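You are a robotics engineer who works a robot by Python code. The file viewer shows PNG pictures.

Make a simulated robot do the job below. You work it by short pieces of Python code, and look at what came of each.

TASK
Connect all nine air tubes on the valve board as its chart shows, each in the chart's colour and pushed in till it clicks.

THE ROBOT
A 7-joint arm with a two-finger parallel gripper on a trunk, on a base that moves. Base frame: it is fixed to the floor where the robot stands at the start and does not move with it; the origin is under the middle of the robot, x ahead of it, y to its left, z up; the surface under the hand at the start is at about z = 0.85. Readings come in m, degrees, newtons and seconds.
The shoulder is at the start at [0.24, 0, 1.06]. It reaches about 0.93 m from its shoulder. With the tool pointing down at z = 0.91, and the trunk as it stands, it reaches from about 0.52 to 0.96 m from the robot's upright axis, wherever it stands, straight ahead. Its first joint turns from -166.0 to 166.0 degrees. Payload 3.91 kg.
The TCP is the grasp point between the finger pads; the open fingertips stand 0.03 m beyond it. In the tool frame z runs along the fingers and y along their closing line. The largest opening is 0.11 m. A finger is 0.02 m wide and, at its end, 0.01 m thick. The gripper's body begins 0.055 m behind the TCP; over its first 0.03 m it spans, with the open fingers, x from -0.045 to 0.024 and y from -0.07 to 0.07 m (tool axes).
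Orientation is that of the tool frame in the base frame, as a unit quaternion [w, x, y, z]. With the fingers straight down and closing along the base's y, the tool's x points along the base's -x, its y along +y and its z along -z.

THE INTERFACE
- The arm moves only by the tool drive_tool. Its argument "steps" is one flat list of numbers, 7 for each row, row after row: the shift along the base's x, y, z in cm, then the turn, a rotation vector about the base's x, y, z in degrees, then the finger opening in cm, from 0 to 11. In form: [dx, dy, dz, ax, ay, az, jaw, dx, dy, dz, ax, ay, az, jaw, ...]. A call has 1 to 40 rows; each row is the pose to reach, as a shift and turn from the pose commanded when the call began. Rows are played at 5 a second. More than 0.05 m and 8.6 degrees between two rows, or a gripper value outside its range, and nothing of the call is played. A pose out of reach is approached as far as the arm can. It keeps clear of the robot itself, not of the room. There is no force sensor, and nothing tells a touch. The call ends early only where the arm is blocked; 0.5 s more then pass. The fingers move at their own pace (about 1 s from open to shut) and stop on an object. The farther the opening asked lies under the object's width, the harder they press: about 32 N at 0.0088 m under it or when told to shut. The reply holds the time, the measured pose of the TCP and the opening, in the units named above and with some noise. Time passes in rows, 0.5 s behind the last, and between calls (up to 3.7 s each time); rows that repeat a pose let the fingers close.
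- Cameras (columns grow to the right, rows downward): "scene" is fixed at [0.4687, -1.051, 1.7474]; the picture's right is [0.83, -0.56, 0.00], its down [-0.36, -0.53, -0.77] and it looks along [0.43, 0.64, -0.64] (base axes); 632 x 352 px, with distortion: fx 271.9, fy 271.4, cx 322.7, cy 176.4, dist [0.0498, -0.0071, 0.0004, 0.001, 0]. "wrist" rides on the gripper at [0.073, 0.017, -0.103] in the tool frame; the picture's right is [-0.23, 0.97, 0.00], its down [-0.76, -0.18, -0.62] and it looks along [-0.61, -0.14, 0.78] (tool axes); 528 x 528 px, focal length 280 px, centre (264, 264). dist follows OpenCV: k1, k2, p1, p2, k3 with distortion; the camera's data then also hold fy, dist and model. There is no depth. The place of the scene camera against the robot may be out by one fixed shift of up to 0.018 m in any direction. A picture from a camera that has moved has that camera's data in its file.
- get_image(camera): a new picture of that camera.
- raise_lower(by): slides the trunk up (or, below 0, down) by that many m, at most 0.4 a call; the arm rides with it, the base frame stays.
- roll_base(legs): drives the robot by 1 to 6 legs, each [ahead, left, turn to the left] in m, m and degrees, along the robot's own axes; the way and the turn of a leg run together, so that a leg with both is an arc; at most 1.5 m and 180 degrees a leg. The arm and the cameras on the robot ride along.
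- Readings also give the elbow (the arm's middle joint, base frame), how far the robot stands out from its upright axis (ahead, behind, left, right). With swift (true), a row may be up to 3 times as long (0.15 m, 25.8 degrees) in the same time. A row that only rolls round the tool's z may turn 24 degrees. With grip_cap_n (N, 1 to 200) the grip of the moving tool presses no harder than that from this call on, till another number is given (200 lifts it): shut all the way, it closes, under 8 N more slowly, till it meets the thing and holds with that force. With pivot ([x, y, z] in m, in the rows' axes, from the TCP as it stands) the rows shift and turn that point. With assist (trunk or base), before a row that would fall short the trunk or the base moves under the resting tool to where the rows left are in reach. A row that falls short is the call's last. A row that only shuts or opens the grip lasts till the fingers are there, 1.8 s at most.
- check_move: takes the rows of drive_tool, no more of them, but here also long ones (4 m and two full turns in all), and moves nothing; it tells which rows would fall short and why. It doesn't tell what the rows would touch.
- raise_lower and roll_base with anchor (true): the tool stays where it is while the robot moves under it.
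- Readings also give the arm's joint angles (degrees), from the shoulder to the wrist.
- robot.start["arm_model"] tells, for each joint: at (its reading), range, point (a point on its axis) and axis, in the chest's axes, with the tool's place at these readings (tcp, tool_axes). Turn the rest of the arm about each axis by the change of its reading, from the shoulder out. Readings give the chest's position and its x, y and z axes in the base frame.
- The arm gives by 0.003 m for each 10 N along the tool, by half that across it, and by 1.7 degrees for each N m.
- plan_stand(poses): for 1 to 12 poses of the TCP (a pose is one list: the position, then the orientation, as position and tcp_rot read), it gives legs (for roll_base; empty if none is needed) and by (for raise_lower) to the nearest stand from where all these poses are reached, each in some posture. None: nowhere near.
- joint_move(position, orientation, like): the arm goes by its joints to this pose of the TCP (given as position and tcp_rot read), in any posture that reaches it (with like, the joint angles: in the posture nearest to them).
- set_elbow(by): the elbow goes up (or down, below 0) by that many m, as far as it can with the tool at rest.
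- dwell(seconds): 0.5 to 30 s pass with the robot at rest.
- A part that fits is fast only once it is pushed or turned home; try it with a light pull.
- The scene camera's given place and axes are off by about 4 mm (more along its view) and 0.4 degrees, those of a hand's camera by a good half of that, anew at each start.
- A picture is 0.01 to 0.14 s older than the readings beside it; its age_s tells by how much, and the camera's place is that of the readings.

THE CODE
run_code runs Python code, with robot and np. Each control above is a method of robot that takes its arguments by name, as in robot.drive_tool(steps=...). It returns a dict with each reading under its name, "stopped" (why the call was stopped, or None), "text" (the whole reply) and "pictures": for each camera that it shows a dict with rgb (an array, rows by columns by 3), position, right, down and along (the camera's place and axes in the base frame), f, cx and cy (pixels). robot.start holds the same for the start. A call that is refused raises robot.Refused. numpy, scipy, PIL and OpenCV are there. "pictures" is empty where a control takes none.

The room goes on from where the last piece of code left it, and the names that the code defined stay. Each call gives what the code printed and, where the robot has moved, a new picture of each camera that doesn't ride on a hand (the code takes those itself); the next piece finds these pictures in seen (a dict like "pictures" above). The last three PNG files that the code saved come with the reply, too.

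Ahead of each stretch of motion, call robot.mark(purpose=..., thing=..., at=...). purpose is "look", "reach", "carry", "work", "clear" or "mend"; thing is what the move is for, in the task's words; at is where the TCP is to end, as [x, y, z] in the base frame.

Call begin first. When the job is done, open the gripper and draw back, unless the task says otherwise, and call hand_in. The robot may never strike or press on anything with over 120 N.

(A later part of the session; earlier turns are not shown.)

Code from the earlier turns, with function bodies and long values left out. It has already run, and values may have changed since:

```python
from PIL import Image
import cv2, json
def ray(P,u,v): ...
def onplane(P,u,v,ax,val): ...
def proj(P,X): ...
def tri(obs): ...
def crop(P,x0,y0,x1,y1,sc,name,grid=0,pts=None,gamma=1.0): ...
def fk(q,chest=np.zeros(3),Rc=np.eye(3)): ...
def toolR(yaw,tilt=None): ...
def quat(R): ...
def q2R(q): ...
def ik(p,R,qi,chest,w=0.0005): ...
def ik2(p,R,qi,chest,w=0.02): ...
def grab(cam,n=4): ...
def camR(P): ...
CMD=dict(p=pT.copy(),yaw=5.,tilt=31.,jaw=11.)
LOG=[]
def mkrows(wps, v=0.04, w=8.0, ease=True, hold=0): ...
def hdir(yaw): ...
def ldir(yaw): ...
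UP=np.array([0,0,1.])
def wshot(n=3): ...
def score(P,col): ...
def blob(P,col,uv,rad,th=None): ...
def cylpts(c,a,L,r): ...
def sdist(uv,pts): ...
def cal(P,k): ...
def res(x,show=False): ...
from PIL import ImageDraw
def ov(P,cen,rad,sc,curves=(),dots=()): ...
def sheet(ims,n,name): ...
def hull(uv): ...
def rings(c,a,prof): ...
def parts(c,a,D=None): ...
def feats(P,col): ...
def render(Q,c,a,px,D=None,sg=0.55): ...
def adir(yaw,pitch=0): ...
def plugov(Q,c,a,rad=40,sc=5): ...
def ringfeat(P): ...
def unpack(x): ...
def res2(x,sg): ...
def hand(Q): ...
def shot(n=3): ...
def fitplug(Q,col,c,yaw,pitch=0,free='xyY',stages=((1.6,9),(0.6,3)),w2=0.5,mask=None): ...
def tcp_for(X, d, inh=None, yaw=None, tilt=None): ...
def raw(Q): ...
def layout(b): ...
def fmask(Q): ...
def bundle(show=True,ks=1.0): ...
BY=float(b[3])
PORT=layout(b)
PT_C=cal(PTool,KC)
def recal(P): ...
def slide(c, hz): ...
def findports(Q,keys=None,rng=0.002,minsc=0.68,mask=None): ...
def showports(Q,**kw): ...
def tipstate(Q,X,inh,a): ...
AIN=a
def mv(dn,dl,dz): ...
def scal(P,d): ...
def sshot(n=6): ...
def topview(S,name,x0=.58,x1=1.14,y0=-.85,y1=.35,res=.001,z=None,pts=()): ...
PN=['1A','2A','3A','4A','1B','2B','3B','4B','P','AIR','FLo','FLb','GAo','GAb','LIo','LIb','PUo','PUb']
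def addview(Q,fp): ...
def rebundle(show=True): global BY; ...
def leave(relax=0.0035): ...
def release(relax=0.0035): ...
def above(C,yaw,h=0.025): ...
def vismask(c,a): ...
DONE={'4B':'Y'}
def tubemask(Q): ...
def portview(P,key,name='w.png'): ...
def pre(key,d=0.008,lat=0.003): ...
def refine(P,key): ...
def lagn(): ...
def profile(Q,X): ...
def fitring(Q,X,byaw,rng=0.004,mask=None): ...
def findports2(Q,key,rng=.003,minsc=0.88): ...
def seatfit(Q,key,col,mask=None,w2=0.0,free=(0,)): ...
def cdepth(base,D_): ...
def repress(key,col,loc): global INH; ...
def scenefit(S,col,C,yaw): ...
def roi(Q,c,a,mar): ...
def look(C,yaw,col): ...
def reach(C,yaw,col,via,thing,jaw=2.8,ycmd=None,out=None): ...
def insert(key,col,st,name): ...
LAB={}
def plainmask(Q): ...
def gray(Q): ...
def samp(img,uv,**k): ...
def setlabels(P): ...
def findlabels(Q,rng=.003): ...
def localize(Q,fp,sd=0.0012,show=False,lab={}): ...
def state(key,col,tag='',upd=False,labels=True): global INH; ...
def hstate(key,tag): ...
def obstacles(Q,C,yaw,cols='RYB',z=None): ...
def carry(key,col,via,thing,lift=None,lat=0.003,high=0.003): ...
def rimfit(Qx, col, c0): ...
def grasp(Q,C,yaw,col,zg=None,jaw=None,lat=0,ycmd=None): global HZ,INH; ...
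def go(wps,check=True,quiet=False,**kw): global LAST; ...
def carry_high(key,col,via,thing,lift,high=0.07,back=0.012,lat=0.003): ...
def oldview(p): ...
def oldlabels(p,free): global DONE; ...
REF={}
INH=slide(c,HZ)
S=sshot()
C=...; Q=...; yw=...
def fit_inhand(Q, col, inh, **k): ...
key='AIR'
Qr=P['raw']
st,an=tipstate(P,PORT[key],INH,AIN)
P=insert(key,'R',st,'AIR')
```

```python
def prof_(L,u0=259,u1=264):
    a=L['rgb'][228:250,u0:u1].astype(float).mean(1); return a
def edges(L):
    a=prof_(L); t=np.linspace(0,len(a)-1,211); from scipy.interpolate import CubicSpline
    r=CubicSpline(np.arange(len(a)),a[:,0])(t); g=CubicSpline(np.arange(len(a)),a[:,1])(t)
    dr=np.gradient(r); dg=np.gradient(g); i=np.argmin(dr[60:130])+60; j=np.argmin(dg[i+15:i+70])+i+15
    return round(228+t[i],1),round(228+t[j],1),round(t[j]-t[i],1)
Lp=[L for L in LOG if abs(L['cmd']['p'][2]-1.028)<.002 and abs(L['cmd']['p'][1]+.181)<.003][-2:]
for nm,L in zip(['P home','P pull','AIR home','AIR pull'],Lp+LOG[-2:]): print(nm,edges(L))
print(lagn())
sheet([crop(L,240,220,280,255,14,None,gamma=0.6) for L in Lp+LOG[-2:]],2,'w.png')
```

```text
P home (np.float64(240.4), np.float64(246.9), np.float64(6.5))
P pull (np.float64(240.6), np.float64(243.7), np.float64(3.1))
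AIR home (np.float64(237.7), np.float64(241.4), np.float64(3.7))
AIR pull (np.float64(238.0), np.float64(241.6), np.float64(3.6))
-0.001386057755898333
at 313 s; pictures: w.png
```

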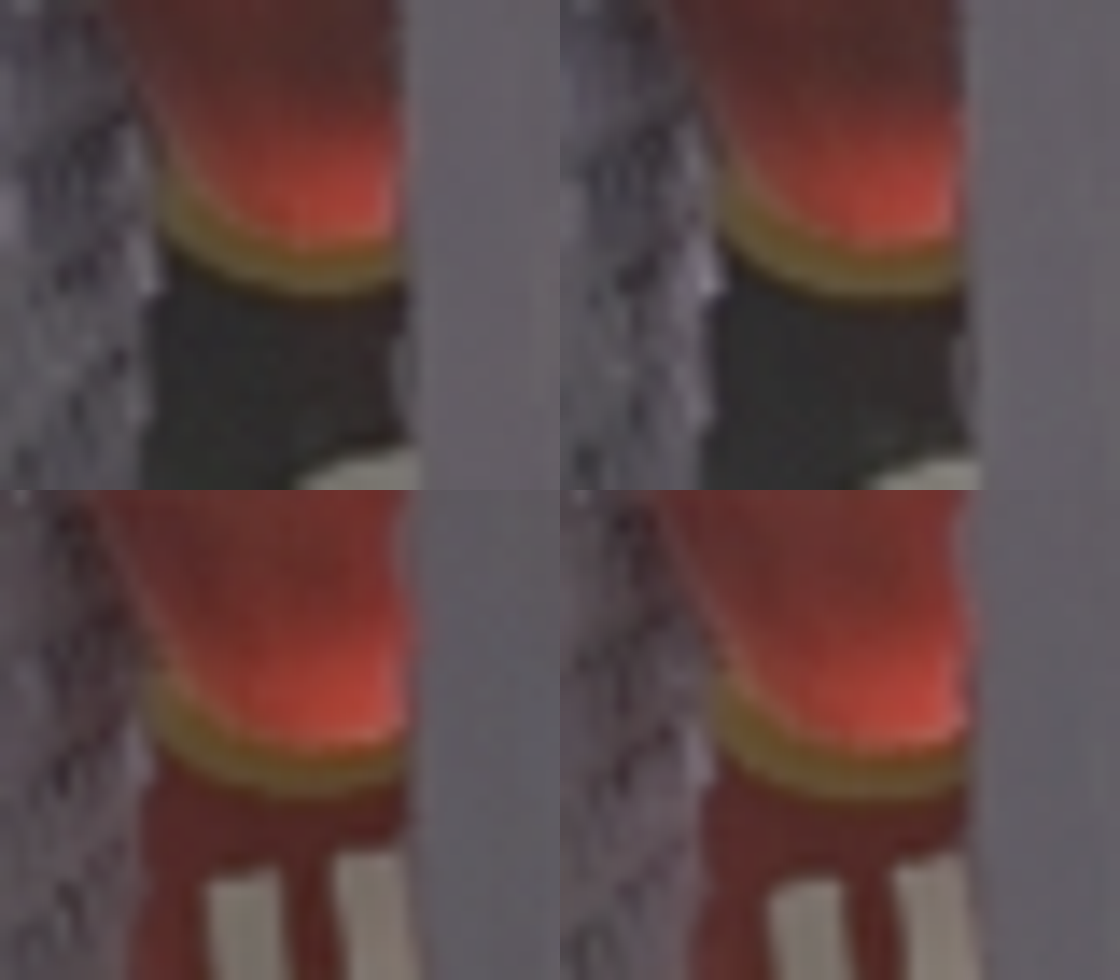

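```python
DONE['AIR']='R'
release(0.002)
pe=np.array([0.84,-0.245,1.215])
robot.mark(purpose='clear',thing='valve board',at=[float(x) for x in pe])
go([dict(p=CMD['p']-hdir(BY)*0.025+UP*0.035,v=0.025),dict(p=pe,yaw=6.,jaw=11.)])
F=shot(6)
crop(F,30,60,500,300,3,None).rotate(180).save('w.png')
S=sshot(10); crop(S,275,40,420,235,6,'s.png')
```

```text
t 315.8 rows 9 pos [0.8411, -0.2467, 1.2164] err mm [ 1.1 -1.7  1.4] rot [ 0.3 -0.   0. ] open 0.1096 q [-73, 110, 62, 122, -94, -86, -61] stop None
at 316 s; pictures: scene, w.png, s.png
```

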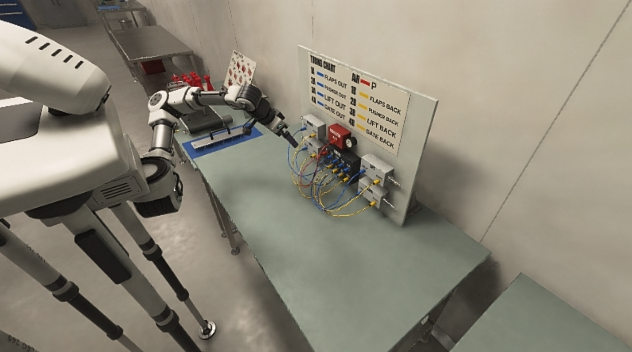

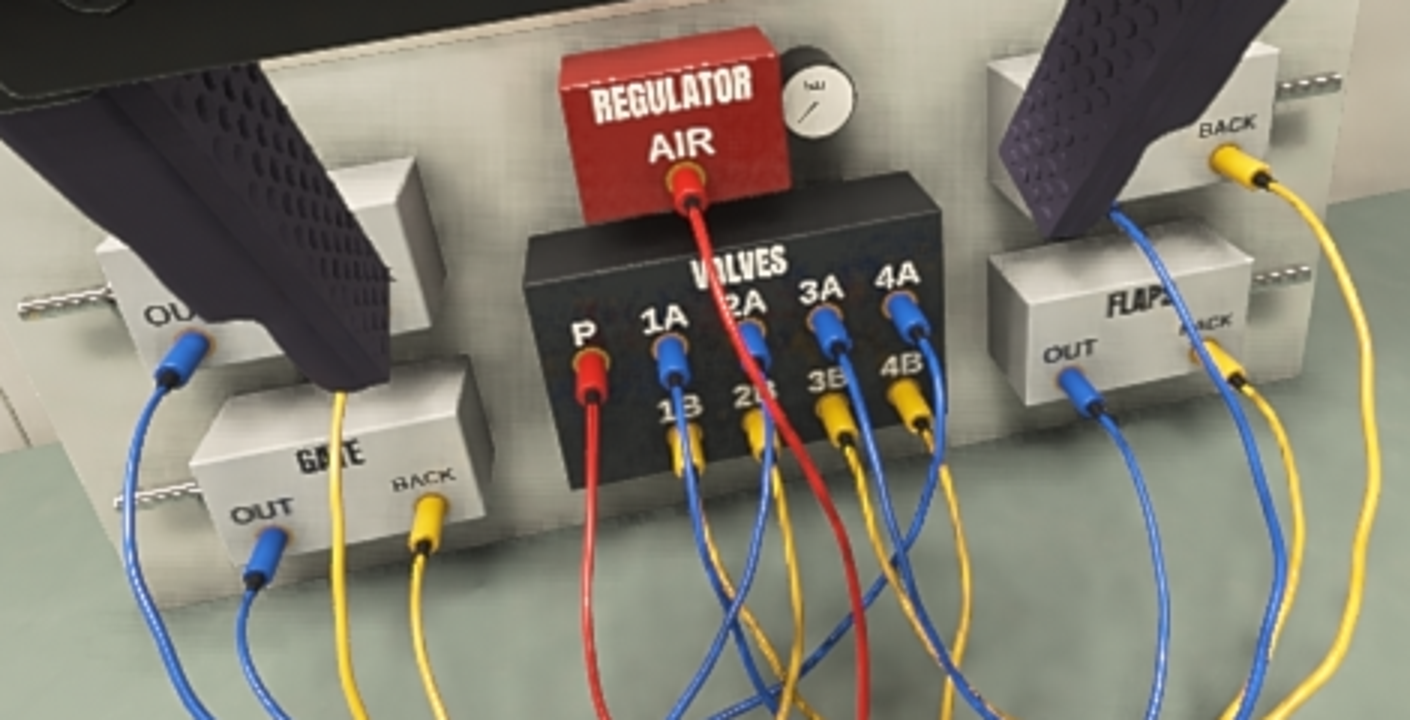

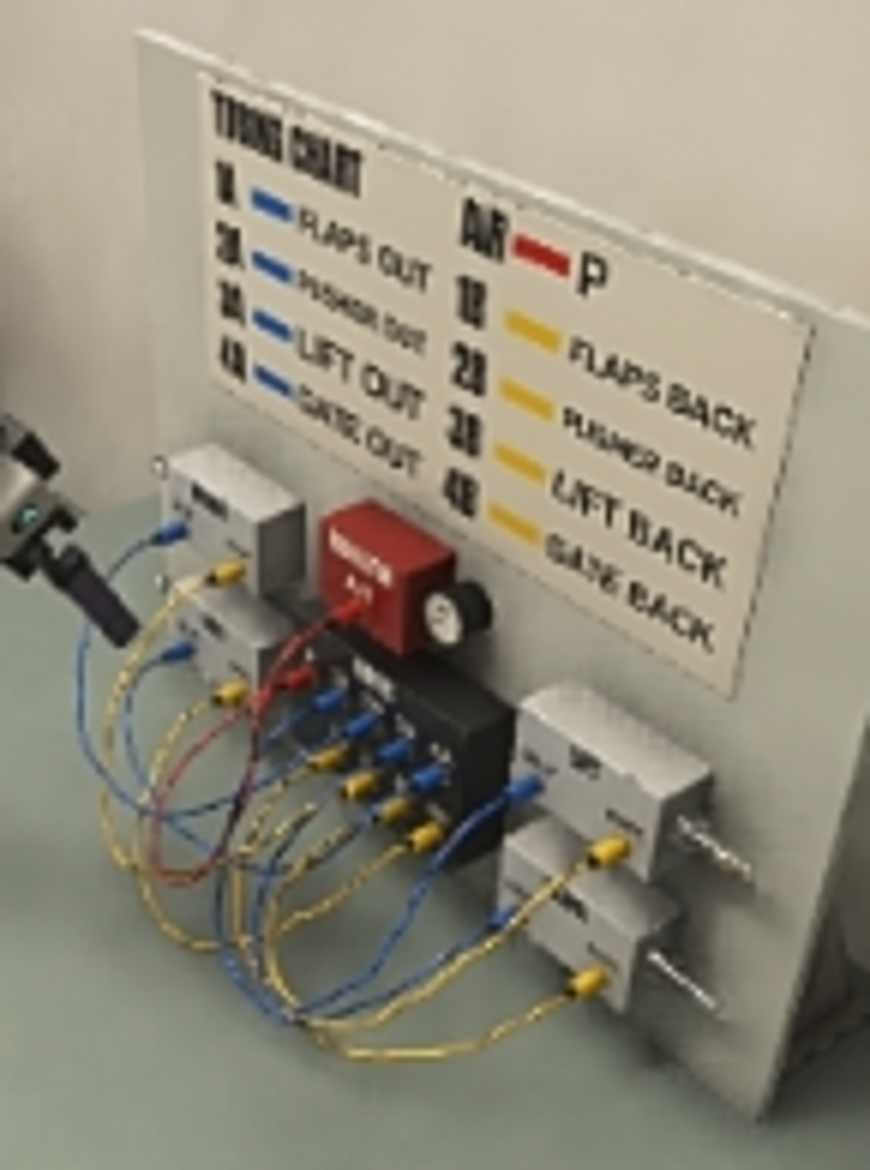

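```python
S=sshot(20)
src=np.float32([[307.5,51.5],[410,94],[396.5,155.5],[310,103.5]]); dst=np.float32([[0,0],[1200,0],[1200,480],[0,480]])
im=cv2.warpPerspective(S['rgb'],cv2.getPerspectiveTransform(src,dst),(1200,480),flags=cv2.INTER_LANCZOS4); Image.fromarray(im).save('s.png')
LAB.clear(); LAB.update(REF)
ims=[]
for k in PN:
    u=proj(F,PORT[k]-hdir(BY)*0.006)[0]; t=ov(F,u,18,6).rotate(180); ImageDraw.Draw(t).text((4,4),k,fill=(255,0,255)); ims.append(t)
sheet(ims,6,'w.png'); print(DONE,len(DONE))
```

```text
{'4A': 'B', '4B': 'Y', 'GAo': 'B', 'GAb': 'Y', '1B': 'Y', 'FLb': 'Y', 'FLo': 'B', 'LIb': 'Y', 'LIo': 'B', 'PUb': 'Y', '1A': 'B', '3B': 'Y', '3A': 'B', '2B': 'Y', 'PUo': 'B', '2A': 'B', 'P': 'R', 'AIR': 'R'} 18
at 316 s; pictures: s.png, w.png
```

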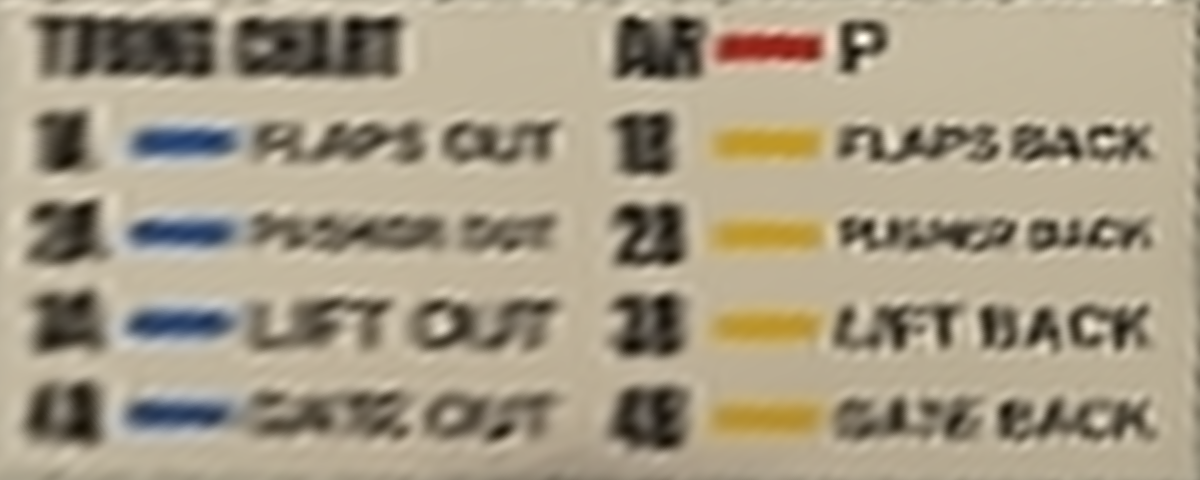

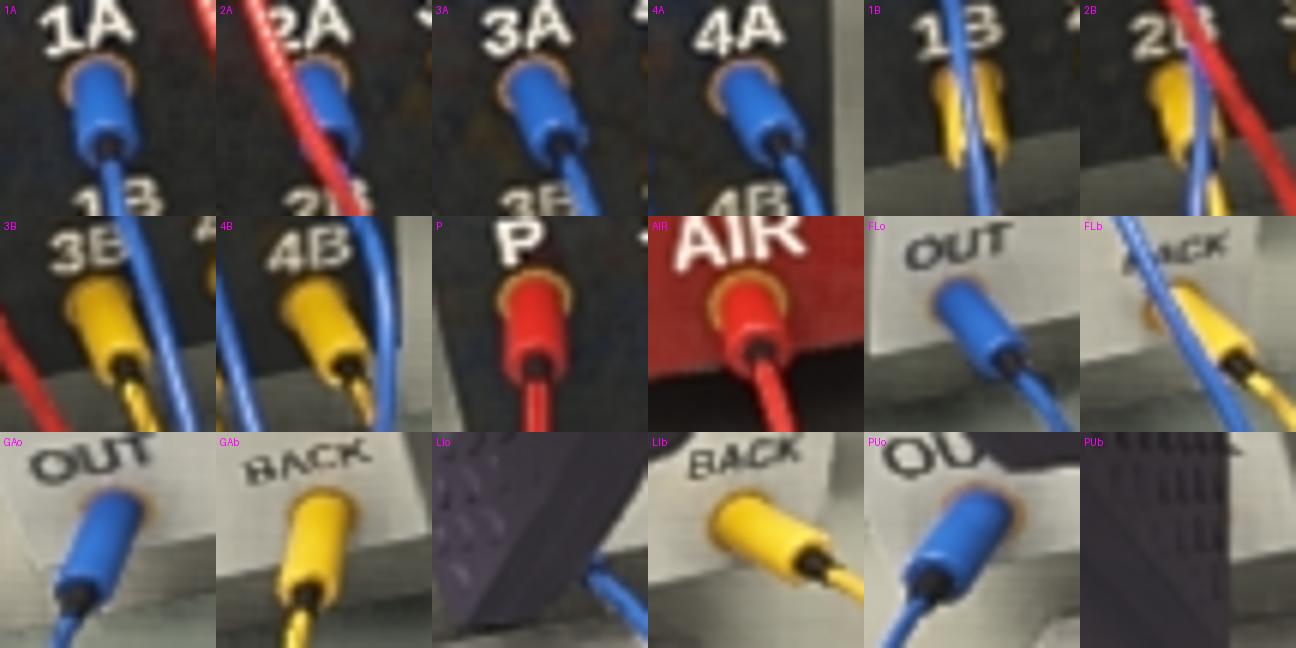

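Request:
hand_in()

```text
Handed in.
```

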